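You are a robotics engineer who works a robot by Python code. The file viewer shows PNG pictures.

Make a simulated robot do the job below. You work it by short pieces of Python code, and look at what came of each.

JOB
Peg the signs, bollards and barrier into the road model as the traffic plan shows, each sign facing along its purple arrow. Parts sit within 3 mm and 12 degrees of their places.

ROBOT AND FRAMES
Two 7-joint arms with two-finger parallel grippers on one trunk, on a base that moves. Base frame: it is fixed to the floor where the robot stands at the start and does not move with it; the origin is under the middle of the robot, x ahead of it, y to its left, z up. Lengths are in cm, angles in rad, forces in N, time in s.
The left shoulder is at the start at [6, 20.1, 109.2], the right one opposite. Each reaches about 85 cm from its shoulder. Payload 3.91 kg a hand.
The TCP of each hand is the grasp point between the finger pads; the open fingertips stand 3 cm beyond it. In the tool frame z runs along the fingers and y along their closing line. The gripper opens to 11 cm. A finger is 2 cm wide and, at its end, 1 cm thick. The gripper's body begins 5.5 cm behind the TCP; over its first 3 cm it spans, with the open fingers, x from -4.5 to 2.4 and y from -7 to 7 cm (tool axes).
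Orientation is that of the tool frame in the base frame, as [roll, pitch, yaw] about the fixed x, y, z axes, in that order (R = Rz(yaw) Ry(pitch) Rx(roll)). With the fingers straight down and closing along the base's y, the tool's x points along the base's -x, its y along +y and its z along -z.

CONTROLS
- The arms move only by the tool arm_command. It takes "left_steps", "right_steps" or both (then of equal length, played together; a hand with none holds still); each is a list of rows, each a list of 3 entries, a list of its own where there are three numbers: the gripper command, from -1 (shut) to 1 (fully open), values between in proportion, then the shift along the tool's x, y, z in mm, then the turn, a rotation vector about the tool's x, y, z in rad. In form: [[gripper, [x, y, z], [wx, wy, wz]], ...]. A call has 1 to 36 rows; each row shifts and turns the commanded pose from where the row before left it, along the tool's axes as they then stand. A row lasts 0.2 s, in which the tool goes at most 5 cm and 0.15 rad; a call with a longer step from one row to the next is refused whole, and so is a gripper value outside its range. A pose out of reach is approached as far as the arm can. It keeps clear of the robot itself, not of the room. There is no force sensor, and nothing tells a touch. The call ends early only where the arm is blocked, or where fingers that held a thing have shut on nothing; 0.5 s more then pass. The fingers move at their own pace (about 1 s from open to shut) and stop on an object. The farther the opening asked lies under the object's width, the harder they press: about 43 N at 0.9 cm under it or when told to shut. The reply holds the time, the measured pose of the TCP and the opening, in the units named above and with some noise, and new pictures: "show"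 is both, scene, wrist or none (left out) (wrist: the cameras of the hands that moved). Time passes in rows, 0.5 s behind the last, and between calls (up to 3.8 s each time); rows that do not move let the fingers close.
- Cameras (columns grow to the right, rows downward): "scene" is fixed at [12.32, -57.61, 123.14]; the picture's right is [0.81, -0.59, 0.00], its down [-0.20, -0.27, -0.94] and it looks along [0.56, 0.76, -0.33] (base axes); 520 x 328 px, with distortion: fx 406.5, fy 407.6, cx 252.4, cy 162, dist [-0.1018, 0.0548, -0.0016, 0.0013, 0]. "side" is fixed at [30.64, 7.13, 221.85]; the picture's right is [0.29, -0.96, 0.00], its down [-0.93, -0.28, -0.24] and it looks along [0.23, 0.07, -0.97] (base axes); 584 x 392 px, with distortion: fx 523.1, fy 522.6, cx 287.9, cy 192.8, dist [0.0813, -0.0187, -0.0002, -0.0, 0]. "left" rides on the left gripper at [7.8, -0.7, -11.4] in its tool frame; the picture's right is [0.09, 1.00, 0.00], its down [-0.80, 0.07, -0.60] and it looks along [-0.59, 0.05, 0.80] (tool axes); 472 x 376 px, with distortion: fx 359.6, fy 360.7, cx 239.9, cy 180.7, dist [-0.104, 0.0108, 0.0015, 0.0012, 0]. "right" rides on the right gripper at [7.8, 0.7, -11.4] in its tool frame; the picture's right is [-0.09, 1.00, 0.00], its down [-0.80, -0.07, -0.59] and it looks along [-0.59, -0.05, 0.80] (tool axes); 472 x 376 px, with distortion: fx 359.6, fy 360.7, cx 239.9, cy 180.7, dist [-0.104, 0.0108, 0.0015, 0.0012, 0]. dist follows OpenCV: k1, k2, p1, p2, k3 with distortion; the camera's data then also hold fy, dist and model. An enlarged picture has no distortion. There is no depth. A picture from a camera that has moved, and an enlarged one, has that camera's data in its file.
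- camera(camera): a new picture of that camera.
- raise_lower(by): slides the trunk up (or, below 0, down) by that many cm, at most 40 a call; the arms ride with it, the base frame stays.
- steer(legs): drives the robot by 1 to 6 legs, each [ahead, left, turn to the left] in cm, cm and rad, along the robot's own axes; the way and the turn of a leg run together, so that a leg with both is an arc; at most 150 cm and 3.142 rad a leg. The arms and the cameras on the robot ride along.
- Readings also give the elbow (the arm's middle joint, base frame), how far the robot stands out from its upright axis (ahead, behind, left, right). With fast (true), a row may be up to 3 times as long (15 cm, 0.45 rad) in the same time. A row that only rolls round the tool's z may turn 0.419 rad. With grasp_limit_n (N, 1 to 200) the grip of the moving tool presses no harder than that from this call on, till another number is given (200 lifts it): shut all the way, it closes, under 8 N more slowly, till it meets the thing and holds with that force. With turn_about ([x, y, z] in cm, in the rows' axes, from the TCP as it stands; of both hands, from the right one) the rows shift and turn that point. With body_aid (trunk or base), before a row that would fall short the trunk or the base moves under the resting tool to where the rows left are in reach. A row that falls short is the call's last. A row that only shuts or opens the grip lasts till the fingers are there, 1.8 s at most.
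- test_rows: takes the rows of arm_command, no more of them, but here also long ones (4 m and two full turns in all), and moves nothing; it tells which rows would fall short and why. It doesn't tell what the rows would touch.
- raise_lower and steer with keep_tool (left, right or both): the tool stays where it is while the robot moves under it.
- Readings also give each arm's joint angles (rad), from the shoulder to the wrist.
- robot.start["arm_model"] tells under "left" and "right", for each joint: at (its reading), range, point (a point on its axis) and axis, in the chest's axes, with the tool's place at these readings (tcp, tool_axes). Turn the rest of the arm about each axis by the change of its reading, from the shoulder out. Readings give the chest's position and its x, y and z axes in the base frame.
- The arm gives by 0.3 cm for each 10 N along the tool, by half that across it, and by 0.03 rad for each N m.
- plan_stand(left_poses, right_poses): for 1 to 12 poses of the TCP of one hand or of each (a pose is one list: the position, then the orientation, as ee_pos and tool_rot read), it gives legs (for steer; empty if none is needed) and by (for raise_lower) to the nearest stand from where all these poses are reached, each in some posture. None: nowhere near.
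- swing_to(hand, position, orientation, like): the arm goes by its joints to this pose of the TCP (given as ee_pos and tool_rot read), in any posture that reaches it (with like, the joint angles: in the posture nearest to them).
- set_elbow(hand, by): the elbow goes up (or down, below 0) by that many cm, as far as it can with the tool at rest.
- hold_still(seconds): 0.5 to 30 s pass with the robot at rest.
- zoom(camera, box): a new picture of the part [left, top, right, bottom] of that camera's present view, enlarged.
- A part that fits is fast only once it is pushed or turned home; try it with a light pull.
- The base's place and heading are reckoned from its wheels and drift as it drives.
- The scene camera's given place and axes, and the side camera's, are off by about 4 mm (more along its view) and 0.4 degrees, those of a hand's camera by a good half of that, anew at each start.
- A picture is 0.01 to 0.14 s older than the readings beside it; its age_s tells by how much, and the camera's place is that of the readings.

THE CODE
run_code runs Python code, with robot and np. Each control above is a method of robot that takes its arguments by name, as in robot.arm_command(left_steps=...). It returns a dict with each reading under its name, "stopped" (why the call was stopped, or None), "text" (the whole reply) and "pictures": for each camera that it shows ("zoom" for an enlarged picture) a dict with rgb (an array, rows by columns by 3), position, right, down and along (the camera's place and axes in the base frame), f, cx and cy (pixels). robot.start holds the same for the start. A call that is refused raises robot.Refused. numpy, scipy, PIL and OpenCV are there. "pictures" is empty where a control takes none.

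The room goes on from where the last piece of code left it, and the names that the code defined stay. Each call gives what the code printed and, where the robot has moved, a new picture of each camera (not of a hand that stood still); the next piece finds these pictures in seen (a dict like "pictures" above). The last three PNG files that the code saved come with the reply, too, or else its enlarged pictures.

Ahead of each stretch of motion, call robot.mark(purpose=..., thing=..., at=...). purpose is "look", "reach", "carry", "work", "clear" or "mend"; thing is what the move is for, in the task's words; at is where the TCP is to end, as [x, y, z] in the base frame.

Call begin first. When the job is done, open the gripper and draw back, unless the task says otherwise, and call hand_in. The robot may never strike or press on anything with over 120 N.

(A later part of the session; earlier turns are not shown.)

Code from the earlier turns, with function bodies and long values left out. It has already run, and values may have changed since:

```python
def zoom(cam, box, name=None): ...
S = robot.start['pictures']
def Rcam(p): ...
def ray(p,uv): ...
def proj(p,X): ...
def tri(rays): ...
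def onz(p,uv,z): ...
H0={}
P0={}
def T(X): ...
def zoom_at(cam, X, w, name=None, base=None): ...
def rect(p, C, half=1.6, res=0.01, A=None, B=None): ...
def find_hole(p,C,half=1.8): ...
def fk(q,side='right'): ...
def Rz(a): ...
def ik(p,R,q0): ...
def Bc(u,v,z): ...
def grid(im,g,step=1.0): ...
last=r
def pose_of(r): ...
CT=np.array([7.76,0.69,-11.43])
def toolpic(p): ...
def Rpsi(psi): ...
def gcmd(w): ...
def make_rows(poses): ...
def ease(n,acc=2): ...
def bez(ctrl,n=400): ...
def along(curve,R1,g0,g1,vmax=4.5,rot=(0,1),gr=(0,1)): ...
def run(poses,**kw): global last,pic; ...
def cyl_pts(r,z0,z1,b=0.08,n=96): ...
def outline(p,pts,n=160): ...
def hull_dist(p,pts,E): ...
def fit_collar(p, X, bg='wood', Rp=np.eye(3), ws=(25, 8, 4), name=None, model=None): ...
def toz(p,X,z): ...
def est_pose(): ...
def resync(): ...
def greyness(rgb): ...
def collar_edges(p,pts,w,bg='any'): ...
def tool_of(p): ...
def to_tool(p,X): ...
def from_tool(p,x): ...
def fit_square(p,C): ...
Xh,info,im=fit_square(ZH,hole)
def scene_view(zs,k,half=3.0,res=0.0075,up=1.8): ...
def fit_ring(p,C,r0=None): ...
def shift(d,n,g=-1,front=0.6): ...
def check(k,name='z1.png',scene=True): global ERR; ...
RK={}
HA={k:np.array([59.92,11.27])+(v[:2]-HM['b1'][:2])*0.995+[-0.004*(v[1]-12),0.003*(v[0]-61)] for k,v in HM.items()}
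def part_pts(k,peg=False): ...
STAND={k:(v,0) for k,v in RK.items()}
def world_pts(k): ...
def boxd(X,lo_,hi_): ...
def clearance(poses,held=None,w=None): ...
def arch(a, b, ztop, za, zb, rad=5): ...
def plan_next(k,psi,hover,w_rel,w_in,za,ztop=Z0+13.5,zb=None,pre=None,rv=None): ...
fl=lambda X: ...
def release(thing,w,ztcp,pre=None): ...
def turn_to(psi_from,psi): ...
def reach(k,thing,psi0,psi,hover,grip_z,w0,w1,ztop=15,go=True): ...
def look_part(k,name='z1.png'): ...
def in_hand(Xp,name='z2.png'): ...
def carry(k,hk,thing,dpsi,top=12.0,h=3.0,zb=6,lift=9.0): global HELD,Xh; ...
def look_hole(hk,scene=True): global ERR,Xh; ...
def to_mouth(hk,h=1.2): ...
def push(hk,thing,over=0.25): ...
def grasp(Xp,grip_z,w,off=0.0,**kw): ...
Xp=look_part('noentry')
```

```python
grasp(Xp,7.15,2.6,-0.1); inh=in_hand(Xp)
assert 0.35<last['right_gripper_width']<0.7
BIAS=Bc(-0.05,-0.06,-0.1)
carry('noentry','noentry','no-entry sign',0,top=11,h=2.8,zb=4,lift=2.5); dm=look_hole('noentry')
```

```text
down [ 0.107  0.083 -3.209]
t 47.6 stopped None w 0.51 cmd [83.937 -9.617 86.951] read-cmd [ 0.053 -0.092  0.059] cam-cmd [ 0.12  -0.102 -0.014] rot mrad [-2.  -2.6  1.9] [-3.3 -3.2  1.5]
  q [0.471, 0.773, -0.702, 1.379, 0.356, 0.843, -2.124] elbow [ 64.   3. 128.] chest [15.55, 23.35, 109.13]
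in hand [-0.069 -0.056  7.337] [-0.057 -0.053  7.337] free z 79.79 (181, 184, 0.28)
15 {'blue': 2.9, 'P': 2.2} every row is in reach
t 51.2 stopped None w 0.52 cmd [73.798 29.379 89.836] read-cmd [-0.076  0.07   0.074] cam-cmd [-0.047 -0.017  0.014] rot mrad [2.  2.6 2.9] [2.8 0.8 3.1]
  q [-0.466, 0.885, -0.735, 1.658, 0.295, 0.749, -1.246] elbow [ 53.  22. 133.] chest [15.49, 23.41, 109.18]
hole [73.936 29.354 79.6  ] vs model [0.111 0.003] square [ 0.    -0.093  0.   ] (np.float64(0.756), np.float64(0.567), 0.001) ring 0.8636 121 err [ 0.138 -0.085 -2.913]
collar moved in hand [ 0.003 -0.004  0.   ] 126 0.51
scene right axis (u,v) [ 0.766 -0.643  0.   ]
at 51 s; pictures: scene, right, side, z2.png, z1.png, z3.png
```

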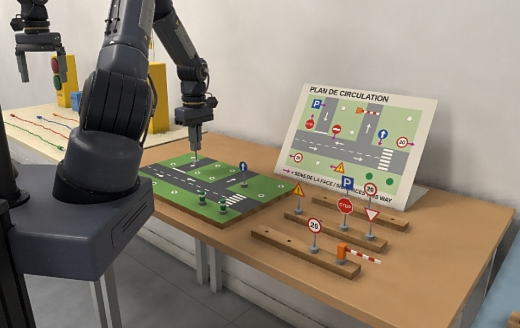

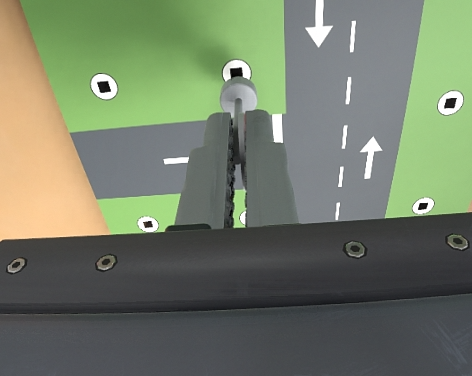

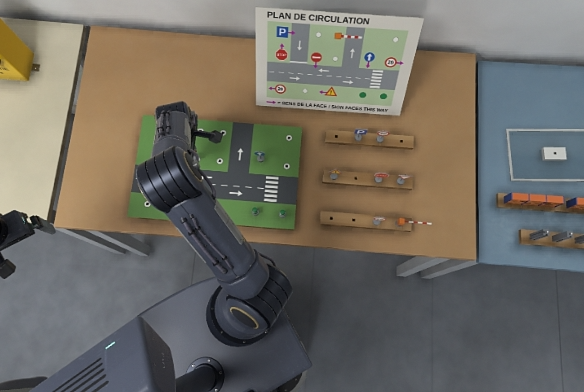

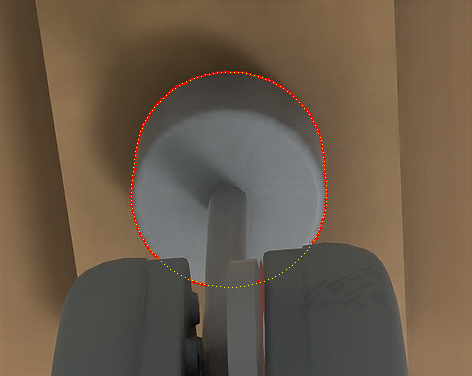

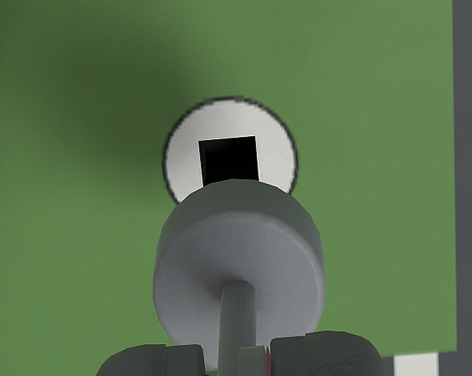

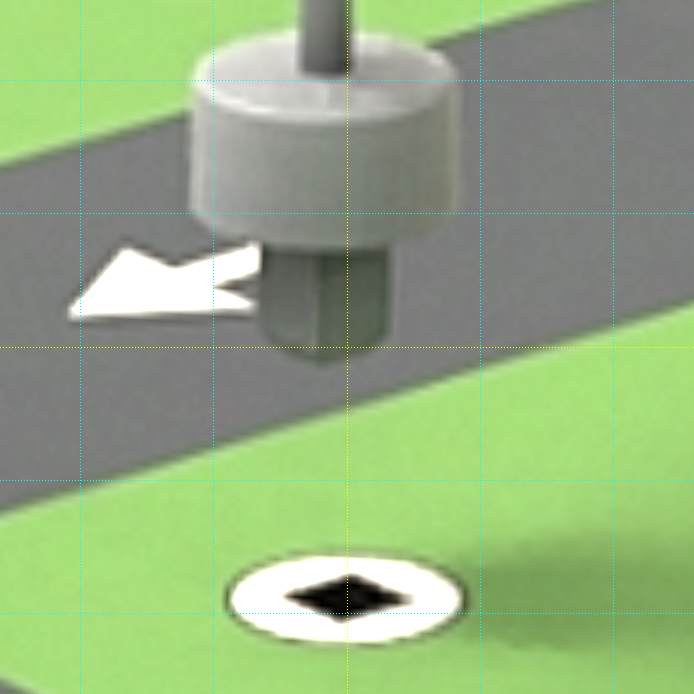

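```python
def to_mouth(hk,h=1.15):
    e=ERR.copy(); n=np.linalg.norm(e[:2]); e[:2]*=max(0.5,1-0.08/max(n,1e-6)); run(shift(e+[0,0,h],3)); check(hk)
to_mouth('noentry')
if np.linalg.norm(ERR[:2])<0.2: push('noentry','no-entry sign',0.2)
```

```text
t 52.0 stopped None w 0.52 cmd [73.868 29.336 88.073] read-cmd [-0.091 -0.011 -0.023] cam-cmd [-0.102 -0.028 -0.01 ] rot mrad [2.  2.6 2.9] [2.  1.2 3.2]
  q [-0.435, 0.918, -0.71, 1.658, 0.305, 0.709, -1.257] elbow [ 54.  23. 132.] chest [15.5, 23.41, 109.17]
hole [73.917 29.418 79.6  ] 74 collar [73.81  29.379 80.726] err [ 0.107  0.039 -1.126]
scene right axis (u,v) [ 0.766 -0.643  0.   ]
t 53.2 stopped None w 0.52 cmd [73.975 29.375 86.747] read-cmd [-0.124 -0.087  0.163] cam-cmd [-0.201 -0.012  0.089] rot mrad [2.  0.6 2.9] [ 2.1 -0.7  2.6]
  q [-0.415, 0.941, -0.693, 1.655, 0.312, 0.682, -1.26] elbow [ 55.  23. 132.] chest [15.47, 23.39, 109.19]
collar height -0.064
scene right axis (u,v) [ 0.766 -0.643  0.   ]
at 53 s; pictures: scene, right, side, z2.png, z1.png, z3.png
```

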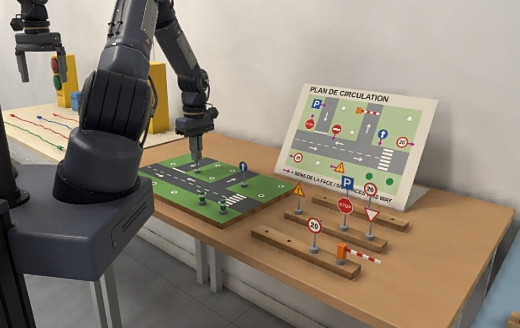

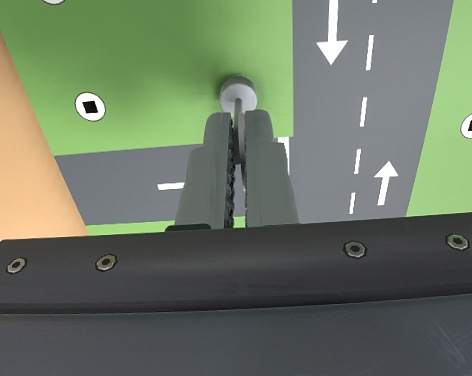

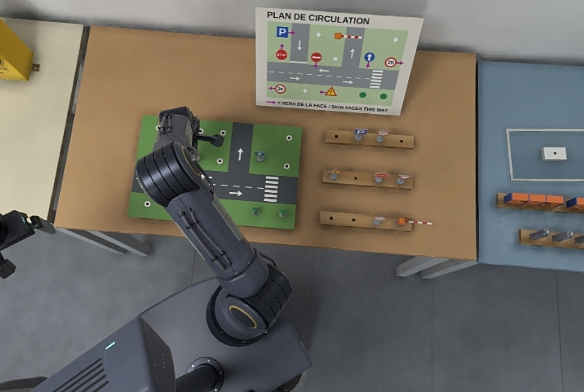

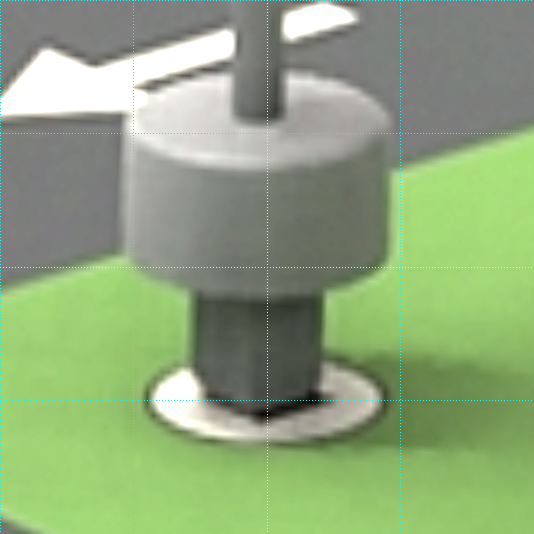

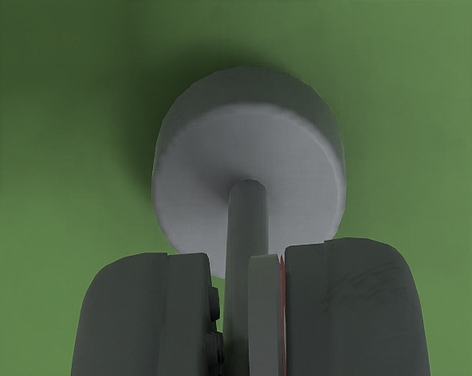

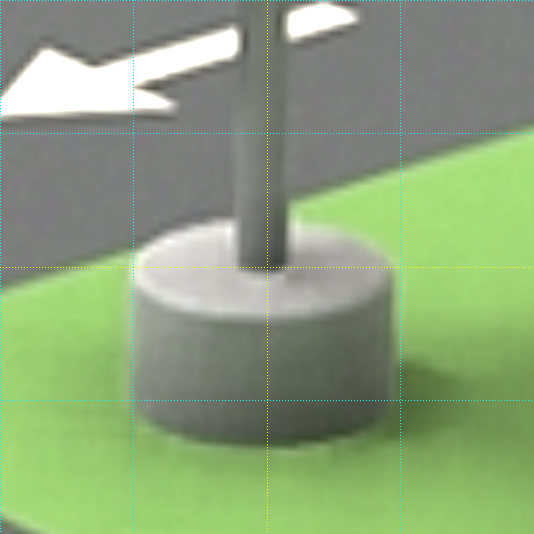

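```python
STAND['noentry']=(HA['noentry'],0)
for k in HA: HA[k]+= [0.07,0.03]
for k in RK: RK[k]+= [0.03,0.05]
release('no-entry sign',2.6,11.6)
BIAS=Bc(0.05,-0.15,-0.12)
reach('warn','warning sign',90,90,10.5,7.2,2.6,2.6,ztop=14)
Xp=look_part('warn')
assert np.linalg.norm(T(Xp)[:2]-RK['warn'])<0.4
grasp(Xp,7.15,2.6,-0.1); inh=in_hand(Xp)
assert 0.35<last['right_gripper_width']<0.7
BIAS=Bc(-0.08,-0.06,-0.1)
carry('warn','warn','warning sign',-90,top=9,h=2.8,zb=4,lift=2.5); dm=look_hole('warn')
```

```text
t 55.0 stopped None w 2.6 cmd [73.975 29.375 91.2  ] read-cmd [-0.194 -0.031  0.01 ] cam-cmd [-0.187 -0.061  0.11 ] rot mrad [ 1.  -0.6  3.9] [ 2.6 -0.7  1.9]
  q [-0.49, 0.862, -0.757, 1.655, 0.286, 0.78, -1.241] elbow [ 53.  22. 134.] chest [15.49, 23.41, 109.17]
12 {'blue': 2.8, 'warn': 1.0, 'noentry': 1.0} every row is in reach
t 57.7 stopped None w 2.6 cmd [71.85 -9.58 90.22] read-cmd [ 0.041 -0.292 -0.06 ] cam-cmd [ 0.186 -0.421 -0.079] rot mrad [3.  1.6 3.9] [ 3.8 -1.1  5.1]
  q [0.367, 0.469, -0.787, 1.848, 0.258, 0.653, -2.211] elbow [ 56.   1. 136.] chest [15.58, 23.35, 109.17]
warn [72.113 -9.872 79.738] [72.117 -9.821 79.6  ] (214, 216, 0.28) in tool [-0.139 -0.07  10.541]
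down [-0.027  0.153 -3.391]
t 60.1 stopped None w 0.48 cmd [71.823 -9.427 86.829] read-cmd [ 0.    -0.135 -0.049] cam-cmd [ 0.1   -0.159  0.041] rot mrad [ 3.  -4.6  1.9] [ 4.7 -5.8  3.6]
  q [0.452, 0.539, -0.705, 1.862, 0.319, 0.559, -2.257] elbow [ 59.   1. 134.] chest [15.59, 23.36, 109.17]
in hand [ 0.137 -0.042  7.27 ] [ 0.154 -0.036  7.27 ] free z 79.85 (191, 199, 0.31)
15 {} every row is in reach
t 64.1 stopped None w 0.49 cmd [60.119 22.948 89.77 ] read-cmd [-0.084 -0.348 -0.06 ] cam-cmd [-0.21  -0.466  0.034] rot mrad [1.6 0.  5.7] [-1.1  0.8  6.4]
  q [-0.887, 0.86, -1.086, 2.225, 0.785, 0.56, -0.12] elbow [ 43.  24. 136.] chest [15.51, 23.45, 109.17]
hole [59.88  22.648 79.6  ] vs model [-0.039 -0.161] square [-0.176 -0.003  0.   ] (np.float64(0.746), np.float64(0.758), 0.0521) ring 0.8683 111 err [ 0.131  0.212 -2.934]
collar moved in hand [0.042 0.013 0.   ] 150 0.89
scene right axis (u,v) [ 0.805 -0.593  0.   ]
at 64 s; pictures: scene, right, side, z2.png, z1.png, z3.png
```

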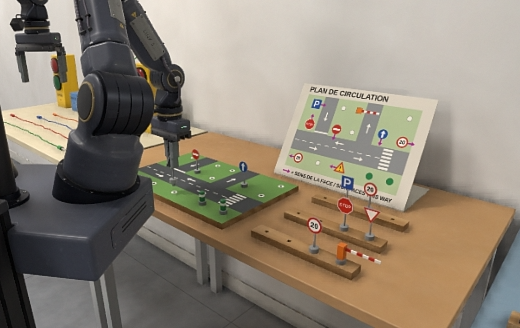

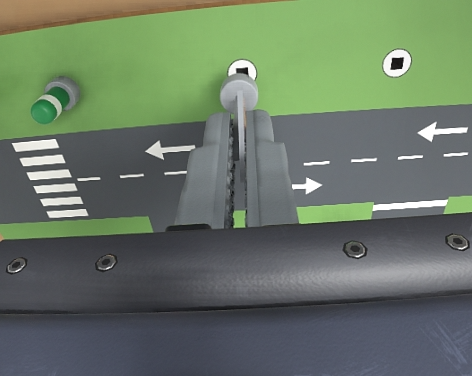

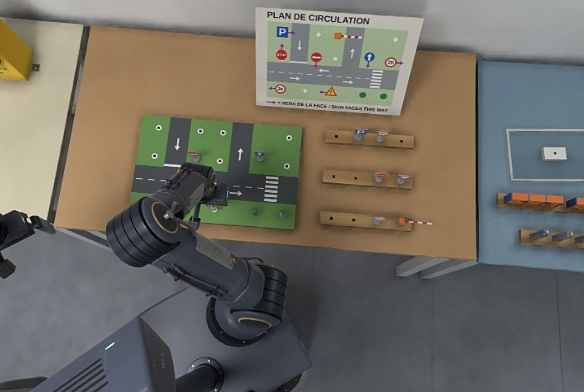

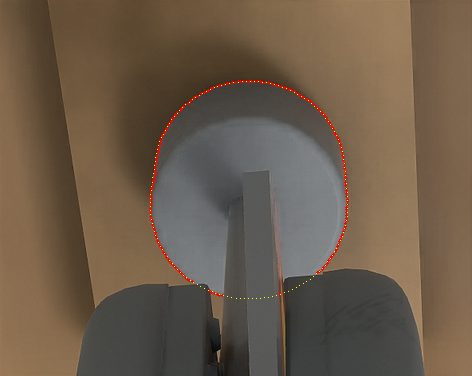

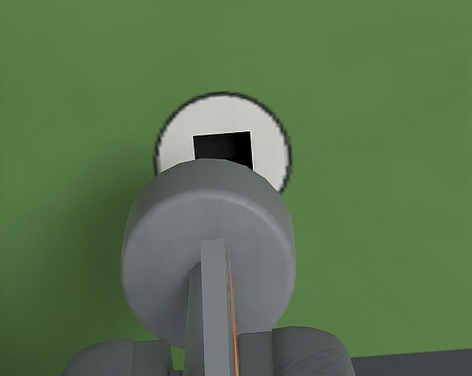

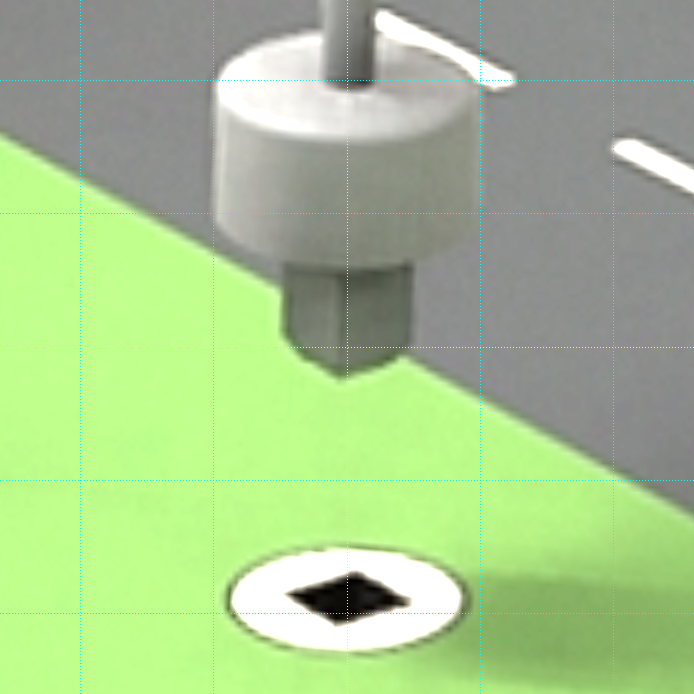

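```python
def refit_inh():
    global inh,ERR
    z=zoom_at('right',from_tool(pic,inh)+[0,0,.8],90,None,pic); Xf,info,_=fit_collar(z,from_tool(z,inh),'grass',ws=(12,6,4)); x=to_tool(z,Xf)
    n=CT+(x-CT)*(inh[2]-CT[2])/(x[2]-CT[2]); print('inh',inh,'->',n,'free',x,info); return n
inh=refit_inh(); ERR=Xh-from_tool(pic,inh); print(T(ERR))
def to_mouth(hk,h=1.3):
    e=ERR.copy(); n=np.linalg.norm(e[:2]); e[:2]*=max(0.7,1-0.06/max(n,1e-6)); run(shift(e+[0,0,h],3)); check(hk)
to_mouth('warn',1.35)
if np.linalg.norm(ERR[:2])<0.2: push('warn','warning sign',0.15)
```

```text
inh [ 0.154 -0.036  7.27 ] -> [ 0.127 -0.014  7.27 ] free [ 0.226 -0.005  7.027] (136, 145, 0.35)
[ 0.103  0.189 -2.934]
t 65.1 stopped None w 0.49 cmd [60.193 23.084 88.187] read-cmd [-0.027 -0.155  0.033] cam-cmd [-0.041 -0.284 -0.093] rot mrad [1.6 0.  5.7] [-1.7  0.8  7.6]
  q [-0.826, 0.885, -1.018, 2.217, 0.826, 0.513, -0.148] elbow [ 45.  25. 136.] chest [15.51, 23.46, 109.17]
hole [59.948 22.713 79.6  ] 82 collar [60.02  22.773 80.824] err [-0.072 -0.06  -1.224]
scene right axis (u,v) [ 0.805 -0.593  0.   ]
t 66.4 stopped None w 0.49 cmd [60.121 23.025 86.813] read-cmd [ 0.147 -0.096 -0.043] cam-cmd [ 0.055 -0.225 -0.138] rot mrad [-0.6 -2.   5.7] [-2.8 -0.3  8. ]
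  q [-0.771, 0.902, -0.958, 2.215, 0.86, 0.464, -0.178] elbow [ 46.  25. 135.] chest [15.51, 23.46, 109.17]
collar height -0.148
scene right axis (u,v) [ 0.805 -0.593  0.   ]
at 66 s; pictures: scene, right, side, z2.png, z1.png, z3.png
```

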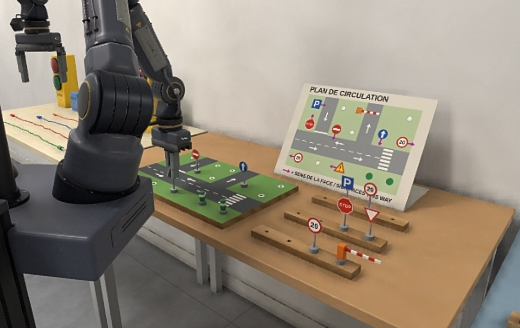

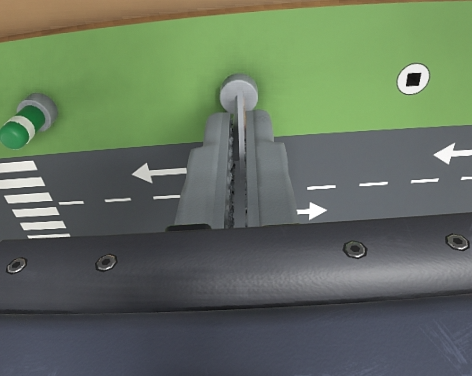

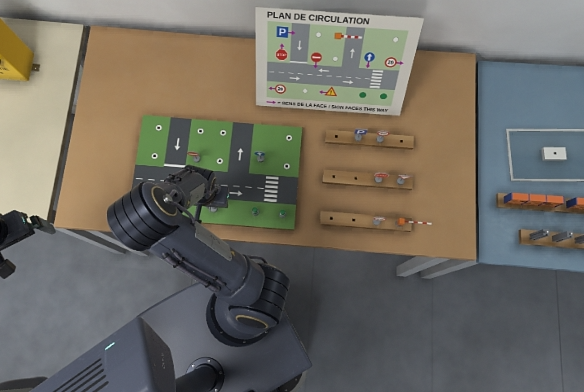

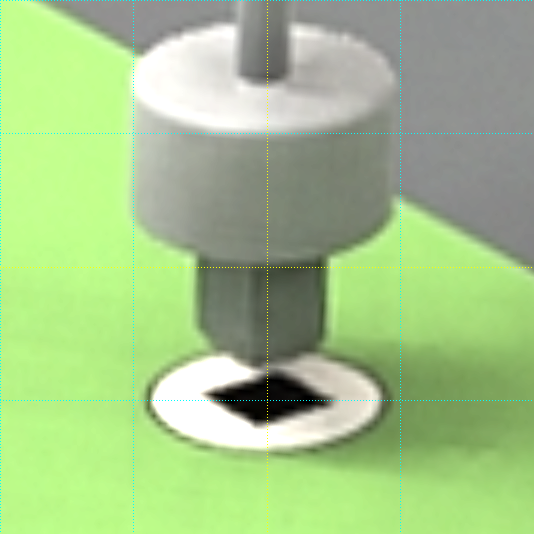

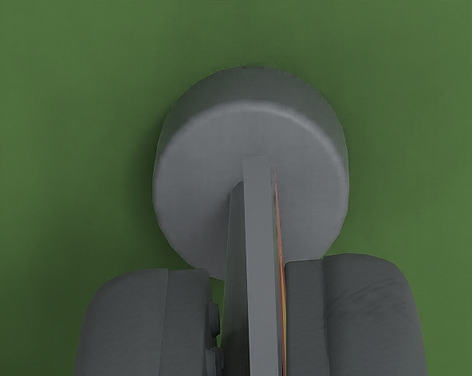

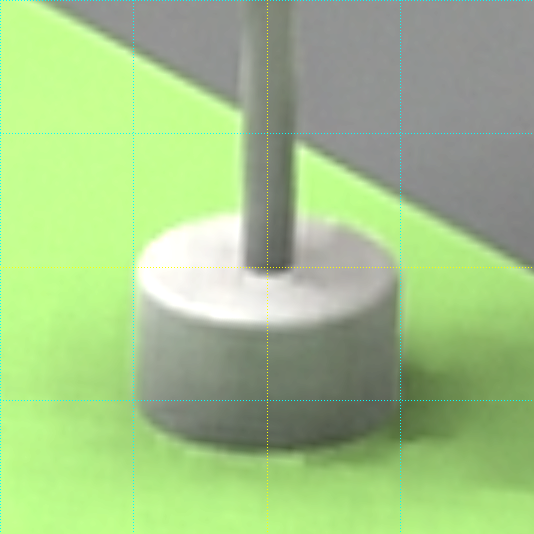

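```python
STAND['warn']=(HA['warn'],-90)
release('warning sign',2.6,12.0)
BIAS=Bc(0.1,-0.2,-0.12)
reach('bar','barrier',0,-90,7.7,4.2,2.6,3.2,ztop=15)
Xp=look_part('bar')
zs=zoom_at('scene',P0['bar']+[0,0,4],87,'z3.png',S['scene'])
```

```text
t 68.5 stopped None w 2.58 cmd [60.121 23.025 91.6  ] read-cmd [ 0.051 -0.117 -0.01 ] cam-cmd [-0.174 -0.231 -0.096] rot mrad [-0.6 -2.   5.7] [-3.   1.   6.8]
  q [-0.96, 0.843, -1.162, 2.213, 0.733, 0.628, -0.068] elbow [ 42.  24. 137.] chest [15.47, 23.39, 109.0]
16 {'20a': 2.5, 'bar': 1.1, 'warn': 1.5} every row is in reach
t 72.8 stopped None w 3.2 cmd [ 59.94 -28.07  87.42] read-cmd [-0.007 -0.215 -0.06 ] cam-cmd [-0.081 -0.337 -0.039] rot mrad [6.  1.6 5.4] [2.6 2.  5. ]
  q [0.789, 0.7, -1.126, 1.742, 0.925, 0.871, -0.093] elbow [ 62.  -5. 128.] chest [15.53, 23.34, 109.12]
bar [ 60.142 -28.365  79.694] [ 60.14  -28.403  79.6  ] (166, 171, 0.25) in tool [-0.017  0.296  7.78 ]
at 73 s; pictures: scene, right, side, z1.png, z3.png
```

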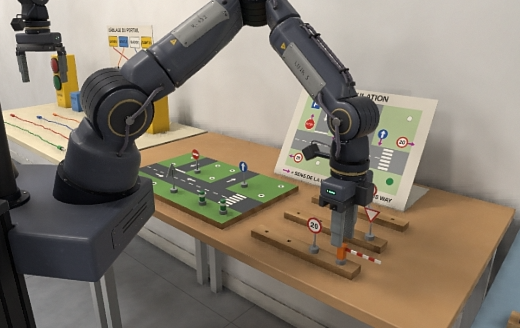

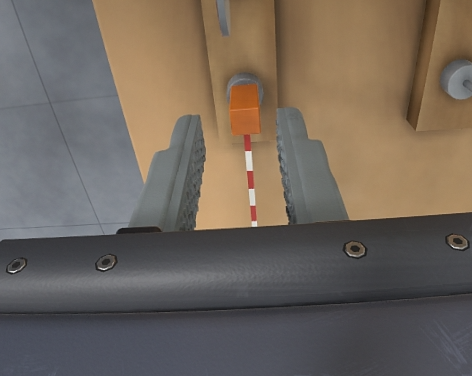

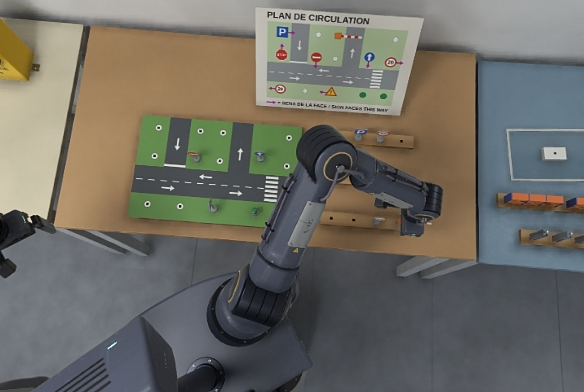

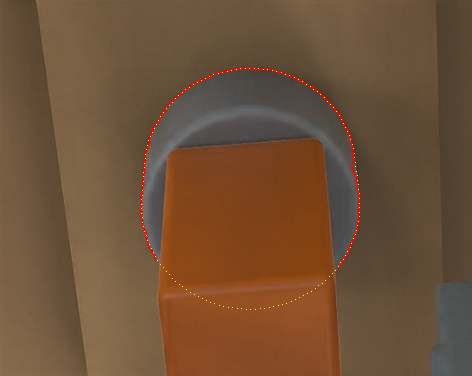

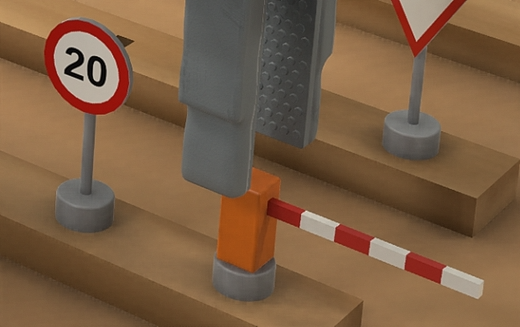

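```python
grasp(Xp,4.35,3.2,0.0); inh=in_hand(Xp)
assert 1.1<last['right_gripper_width']<1.5
BIAS=Bc(-0.1,-0.08,-0.1)
carry('bar','bar','barrier',0,top=12.5,h=3.0,zb=6,lift=9); dm=look_hole('bar')
```

```text
down [ 0.289 -0.007 -3.431]
t 75.4 stopped None w 1.33 cmd [ 60.229 -28.077  83.989] read-cmd [ 0.013 -0.1    0.011] cam-cmd [-0.141 -0.066 -0.142] rot mrad [4.  3.6 6.4] [2.1 5.1 5.4]
  q [0.848, 0.766, -1.042, 1.731, 0.993, 0.81, -0.126] elbow [ 63.  -6. 126.] chest [15.53, 23.33, 109.12]
in hand [-0.133  0.012  4.247] [-0.121  0.012  4.247] free z 79.76 (74, 75, 0.24)
19 {'blue': 3.3, '20a': 2.4} every row is in reach
t 80.2 stopped None w 1.32 cmd [82.574 23.114 86.948] read-cmd [-0.281  0.011  0.222] cam-cmd [-0.199 -0.074  0.202] rot mrad [ 1.  -3.6  3.4] [ 1.3 -1.   3.3]
  q [-0.41, 1.269, -1.274, 1.435, 0.991, 1.056, 1.307] elbow [ 56.  30. 123.] chest [15.54, 23.52, 109.1]
hole [82.444 22.79  79.6  ] vs model [-0.02  -0.131] square [-0.014  0.005  0.   ] (np.float64(0.757), np.float64(0.738), 0.0008) ring 0.856 129 err [ 0.053 -0.134 -3.303]
collar moved in hand [-0.001  0.006  0.   ] 36 0.25
scene right axis (u,v) [ 0.704 -0.71   0.   ]
at 80 s; pictures: scene, right, side, z2.png, z1.png, z3.png
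```

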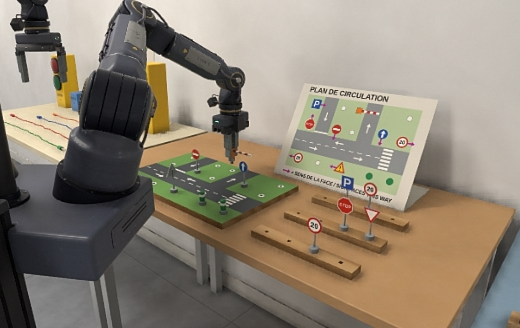

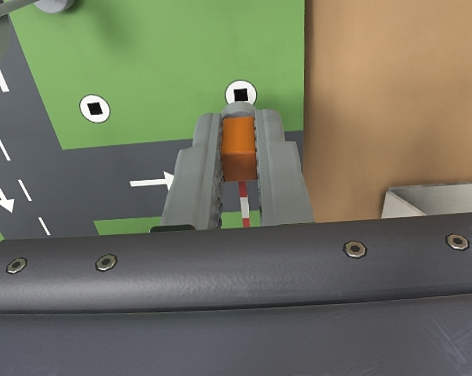

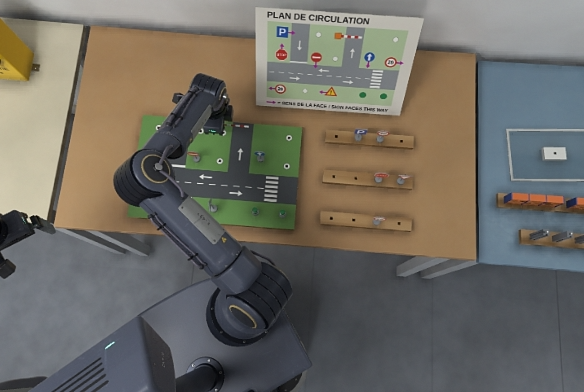

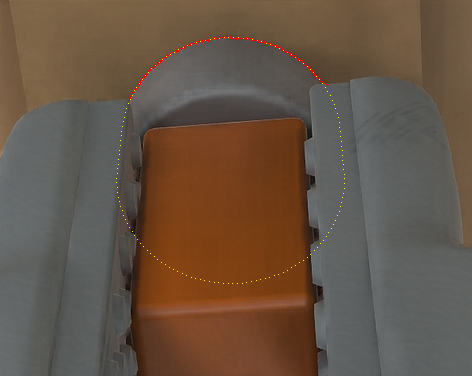

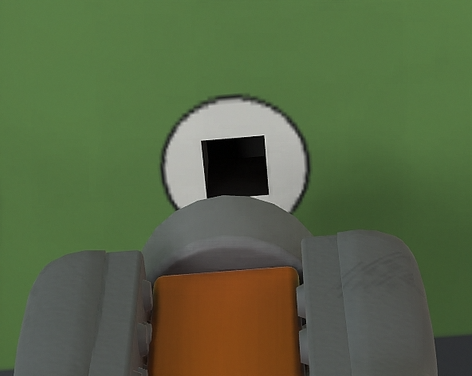

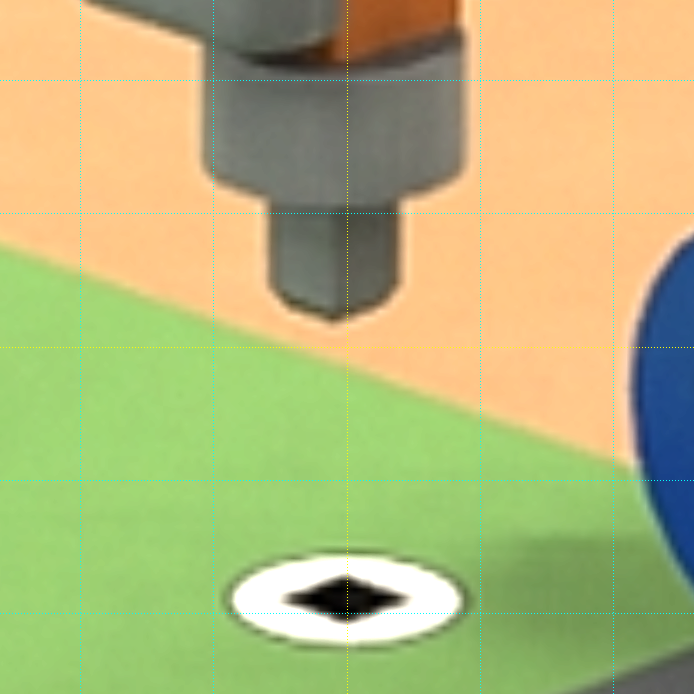

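```python
to_mouth('bar',1.35)
if np.linalg.norm(ERR[:2])<0.2: push('bar','barrier',0.2)
```

```text
t 81.3 stopped None w 1.32 cmd [82.611 23.02  84.995] read-cmd [0.036 0.09  0.005] cam-cmd [-0.038 -0.122  0.083] rot mrad [ 1.  -3.6  3.4] [ 0.1 -1.8  5. ]
  q [-0.384, 1.309, -1.258, 1.422, 1.028, 1.031, 1.292] elbow [ 56.  30. 122.] chest [15.54, 23.52, 109.05]
hole [82.433 22.7   79.6  ] 92 collar [82.594 22.778 80.83 ] err [-0.16  -0.078 -1.23 ]
scene right axis (u,v) [ 0.704 -0.71   0.   ]
t 82.5 stopped None w 1.32 cmd [82.451 22.942 83.564] read-cmd [-0.009  0.069  0.306] cam-cmd [-0.084 -0.074  0.353] rot mrad [ 1.  -3.6  3.4] [ 0.2 -0.4  6.1]
  q [-0.372, 1.323, -1.239, 1.426, 1.04, 1.007, 1.285] elbow [ 57.  30. 121.] chest [15.56, 23.56, 109.18]
collar height 0.047
scene right axis (u,v) [ 0.704 -0.71   0.   ]
at 83 s; pictures: scene, right, side, z2.png, z1.png, z3.png
```

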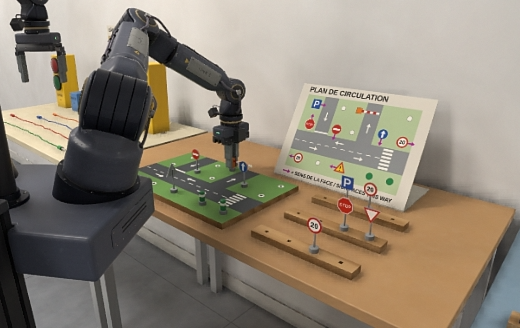

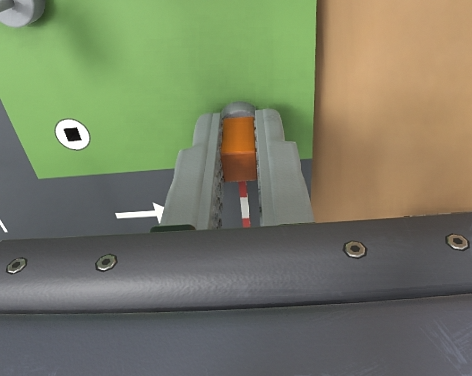

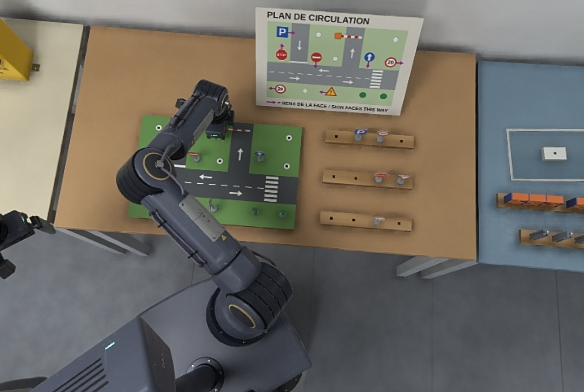

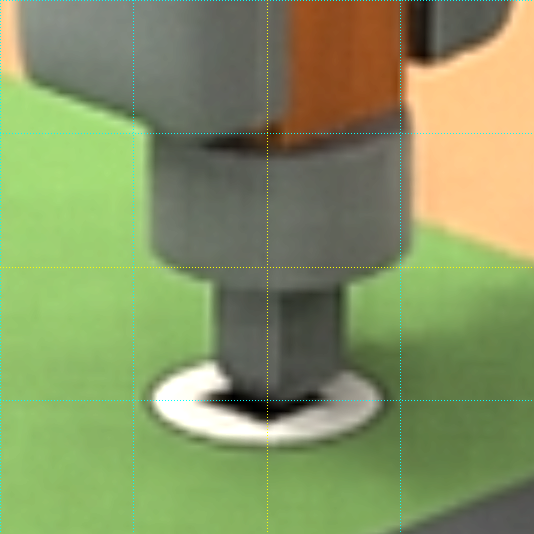

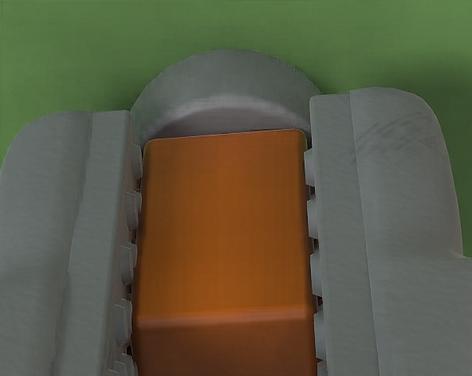

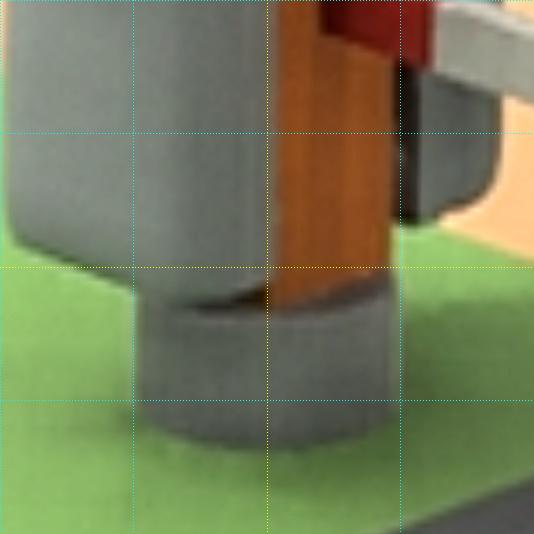

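```python
STAND['bar']=(HA['bar'],0)
release('barrier',3.0,8.0)
BIAS=Bc(-0.05,-0.12,-0.08)
reach('P','parking sign',-90,-90,10.5,7.2,3.0,2.6,ztop=14)
Xp=look_part('P')
assert np.linalg.norm(T(Xp)[:2]-RK['P'])<0.45
grasp(Xp,7.15,2.6,-0.08); inh=in_hand(Xp)
assert 0.35<last['right_gripper_width']<0.7
BIAS=Bc(-0.15,0,0)
carry('P','P','parking sign',90,top=10,h=2.9,zb=4,lift=2.5); dm=look_hole('P'); n_=refit_inh()
```

```text
t 84.2 stopped None w 3.02 cmd [82.451 22.942 87.6  ] read-cmd [ 0.004 -0.067  0.09 ] cam-cmd [ 0.002 -0.136  0.041] rot mrad [-1.  -3.6  3.4] [ 0.9 -0.8  4.1]
  q [-0.414, 1.257, -1.281, 1.436, 0.981, 1.063, 1.307] elbow [ 56.  30. 124.] chest [15.66, 23.42, 109.21]
12 {'bar': 1.6, 'P': 0.9, '20b': 3.3} every row is in reach
t 87.7 stopped None w 2.76 cmd [ 83.93 -15.79  90.18] read-cmd [ 0.236 -0.101  0.03 ] cam-cmd [ 0.036 -0.154 -0.142] rot mrad [ 3.  -1.6  3.4] [ 4.  -0.9  5.2]
  q [0.386, 0.988, -1.281, 1.257, 0.923, 1.166, 0.625] elbow [ 67.   7. 123.] chest [15.71, 23.32, 109.33]
P [ 84.001 -15.842  79.674] [ 83.999 -15.867  79.6  ] (204, 206, 0.25) in tool [ 0.034  0.025 10.439]
down [-0.053  0.048 -3.287]
t 90.2 stopped None w 0.49 cmd [ 83.877 -15.742  86.893] read-cmd [0.161 0.113 0.047] cam-cmd [ 0.139 -0.011  0.014] rot mrad [-0.   0.6  5.4] [-1.9  2.1  5.2]
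  q [0.414, 1.033, -1.236, 1.264, 0.948, 1.105, 0.613] elbow [ 68.   7. 121.] chest [15.71, 23.31, 109.34]
in hand [-0.112  0.116  7.306] [-0.1    0.116  7.306] free z 79.77 (175, 175, 0.26)
18 {'20b': 2.0} every row is in reach
t 94.9 stopped None w 0.5 cmd [82.388 41.342 89.806] read-cmd [-0.172 -0.094  0.294] cam-cmd [-0.121 -0.183  0.164] rot mrad [-1.6 -1.   6.7] [-2.4 -1.2  5.6]
  q [-0.449, 1.314, -1.019, 0.963, 0.674, 1.189, 0.339] elbow [ 55.  31. 122.] chest [15.59, 23.63, 109.24]
hole [82.45 41.45 79.6 ] vs model [0.098 0.008] square [-0.094  0.284  0.   ] (np.float64(0.601), np.float64(0.822), 0.0357) ring 0.867 118 err [ 0.074  0.192 -3.063]
collar moved in hand [-0.004 -0.009  0.   ] 145 0.38
scene right axis (u,v) [ 0.772 -0.636  0.   ]
inh [-0.1    0.116  7.306] -> [-0.116  0.105  7.306] free [-0.041  0.111  7.127] (123, 125, 0.25)
at 95 s; pictures: scene, right, side, z2.png, z1.png, z3.png
```

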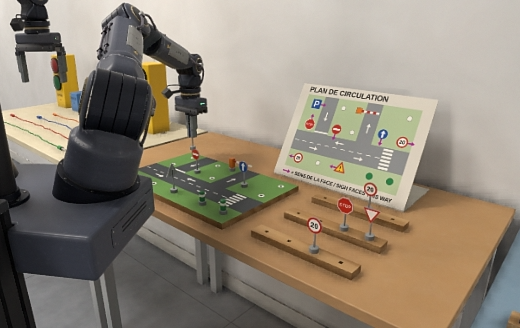

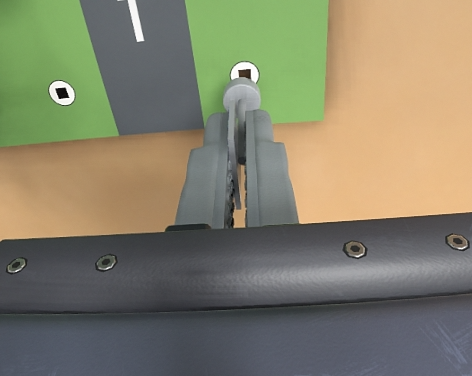

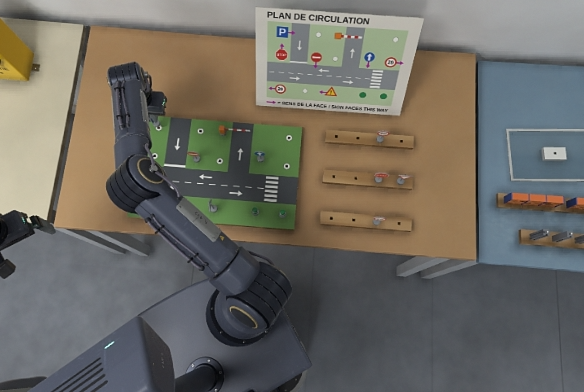

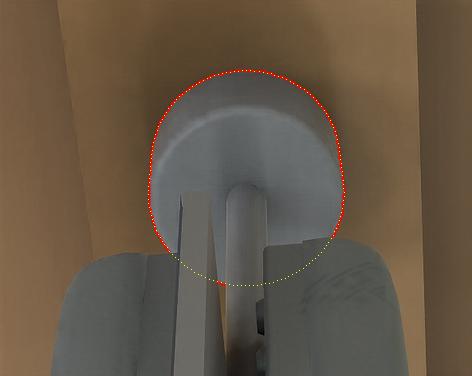

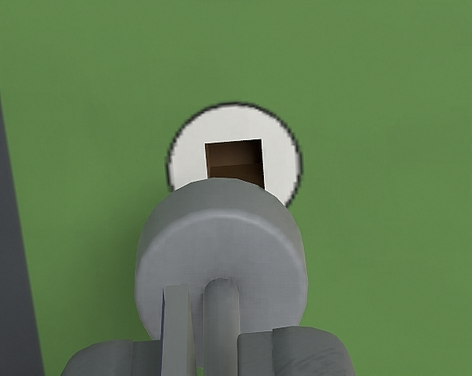

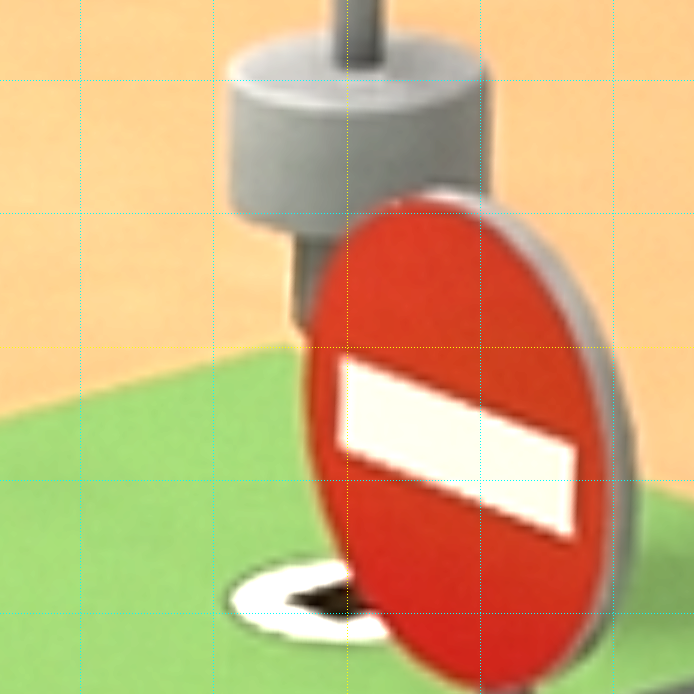

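```python
inh=n_; ERR=Xh-from_tool(pic,inh)
to_mouth('P',1.4)
if np.linalg.norm(ERR[:2])<0.2: push('P','parking sign',0.25)
```

```text
t 95.8 stopped None w 0.5 cmd [82.43  41.487 88.143] read-cmd [-0.212 -0.137  0.067] cam-cmd [-0.215 -0.241  0.003] rot mrad [-1.6 -1.   6.7] [-1.8  0.5  5.8]
  q [-0.433, 1.344, -1.004, 0.949, 0.679, 1.164, 0.344] elbow [ 55.  31. 121.] chest [15.59, 23.64, 109.24]
hole [82.286 41.307 79.6  ] 83 collar [82.326 41.339 80.84 ] err [-0.04  -0.031 -1.24 ]
scene right axis (u,v) [ 0.772 -0.636  0.   ]
t 97.0 stopped None w 0.5 cmd [82.389 41.455 86.653] read-cmd [-0.17  -0.095  0.197] cam-cmd [-0.034 -0.097  0.254] rot mrad [-1.6 -1.   6.7] [-2.7 -0.6  5.4]
  q [-0.422, 1.363, -0.993, 0.948, 0.682, 1.141, 0.344] elbow [ 55.  31. 121.] chest [15.59, 23.62, 109.25]
collar height -0.028
scene right axis (u,v) [ 0.772 -0.636  0.   ]
at 97 s; pictures: scene, right, side, z2.png, z1.png, z3.png
```

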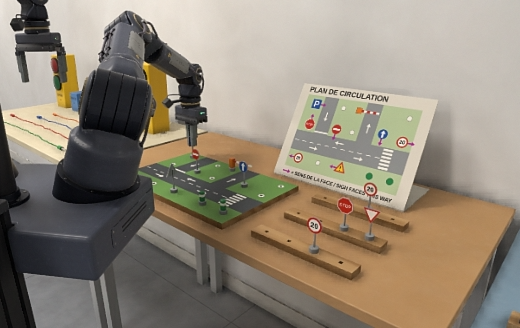

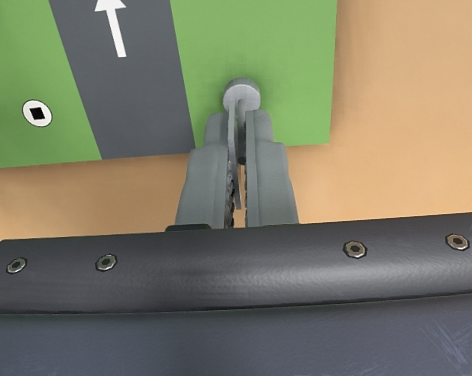

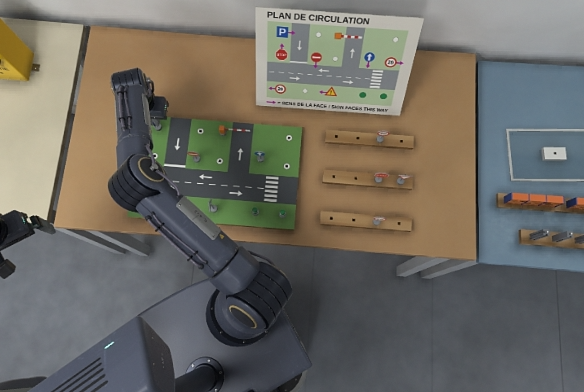

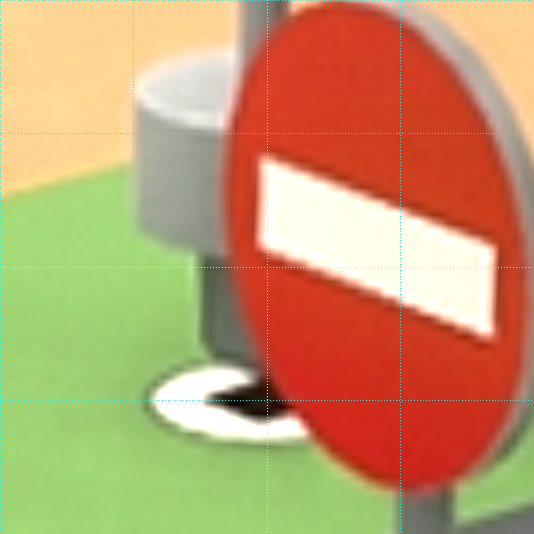

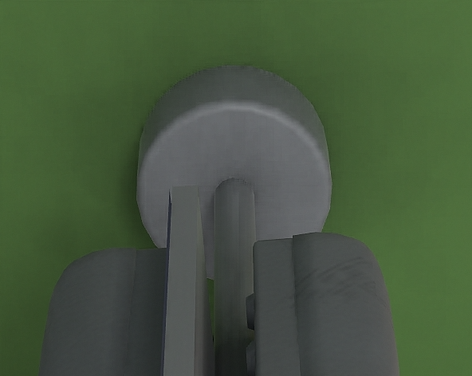

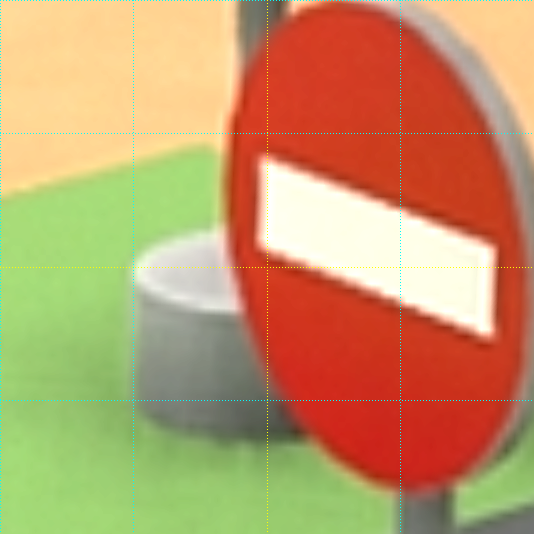

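```python
STAND['P']=(HA['P'],90)
release('parking sign',2.6,11.8)
BIAS=Bc(0.08,-0.1,-0.08)
reach('20b','20 sign',0,-90,10.6,7.2,2.6,2.6,ztop=14)
Xp=look_part('20b')
assert np.linalg.norm(T(Xp)[:2]-RK['20b'])<0.45
grasp(Xp,7.15,2.6,-0.1); inh=in_hand(Xp)
assert 0.35<last['right_gripper_width']<0.7
BIAS=Bc(-0.12,-0.15,0)
carry('20b','20R','20 sign',90,top=7,h=2.9,zb=4,lift=2.5); dm=look_hole('20R'); n_=refit_inh()
```

```text
t 98.8 stopped None w 2.6 cmd [82.389 41.455 91.4  ] read-cmd [-0.177 -0.033 -0.03 ] cam-cmd [-0.231 -0.051  0.041] rot mrad [ 4.6 -5.   4.8] [ 2.9 -8.1  7. ]
  q [-0.468, 1.295, -1.037, 0.962, 0.677, 1.211, 0.344] elbow [ 54.  31. 123.] chest [15.66, 23.47, 109.12]
17 {'P': 1.3, '20b': 1.0} every row is in reach
t 103.2 stopped None w 2.6 cmd [ 83.8  -21.99  90.28] read-cmd [0.137 0.125 0.   ] cam-cmd [0.161 0.103 0.016] rot mrad [-1.   0.6  2.4] [-3.3 -1.   3.4]
  q [0.557, 0.997, -1.258, 1.11, 0.929, 1.229, 0.583] elbow [ 67.   3. 121.] chest [15.5, 23.3, 109.18]
20b [ 84.183 -22.031  79.765] [ 84.18 -22.09  79.6 ] (205, 208, 0.27) in tool [-0.169  0.207 10.696]
down [ 0.111 -0.179 -3.546]
t 106.5 stopped None w 0.49 cmd [ 83.911 -22.169  86.734] read-cmd [ 0.221 -0.074  0.036] cam-cmd [ 0.243 -0.083  0.08 ] rot mrad [4.  1.6 0.4] [4.9 2.2 0.9]
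  q [0.606, 1.051, -1.208, 1.087, 0.955, 1.183, 0.578] elbow [ 68.   2. 119.] chest [15.5, 23.3, 109.18]
in hand [0.156 0.113 7.215] [0.172 0.113 7.215] free z 79.83 (185, 187, 0.28)
15 {} every row is in reach
t 110.7 stopped None w 0.5 cmd [74.37   3.914 89.714] read-cmd [ 0.122 -0.179  0.036] cam-cmd [-0.05  -0.141 -0.149] rot mrad [-1.6 -1.   1.7] [-1.1 -0.6 -0.3]
  q [-0.173, 0.726, -1.098, 1.89, 0.604, 0.693, -0.562] elbow [ 57.  14. 134.] chest [15.45, 23.35, 109.18]
hole [73.959  3.878 79.6  ] vs model [-0.083  0.017] square [-0.086 -0.001  0.   ] (np.float64(0.585), np.float64(0.751), -0.0027) ring 0.8574 123 err [-0.193 -0.    -2.749]
collar moved in hand [-0.002 -0.008  0.   ] 137 0.64
scene right axis (u,v) [ 0.648 -0.762  0.   ]
inh [0.172 0.113 7.215] -> [0.15  0.105 7.215] free [0.238 0.112 7.   ] (135, 138, 0.24)
at 111 s; pictures: scene, right, side, z2.png, z1.png, z3.png
```

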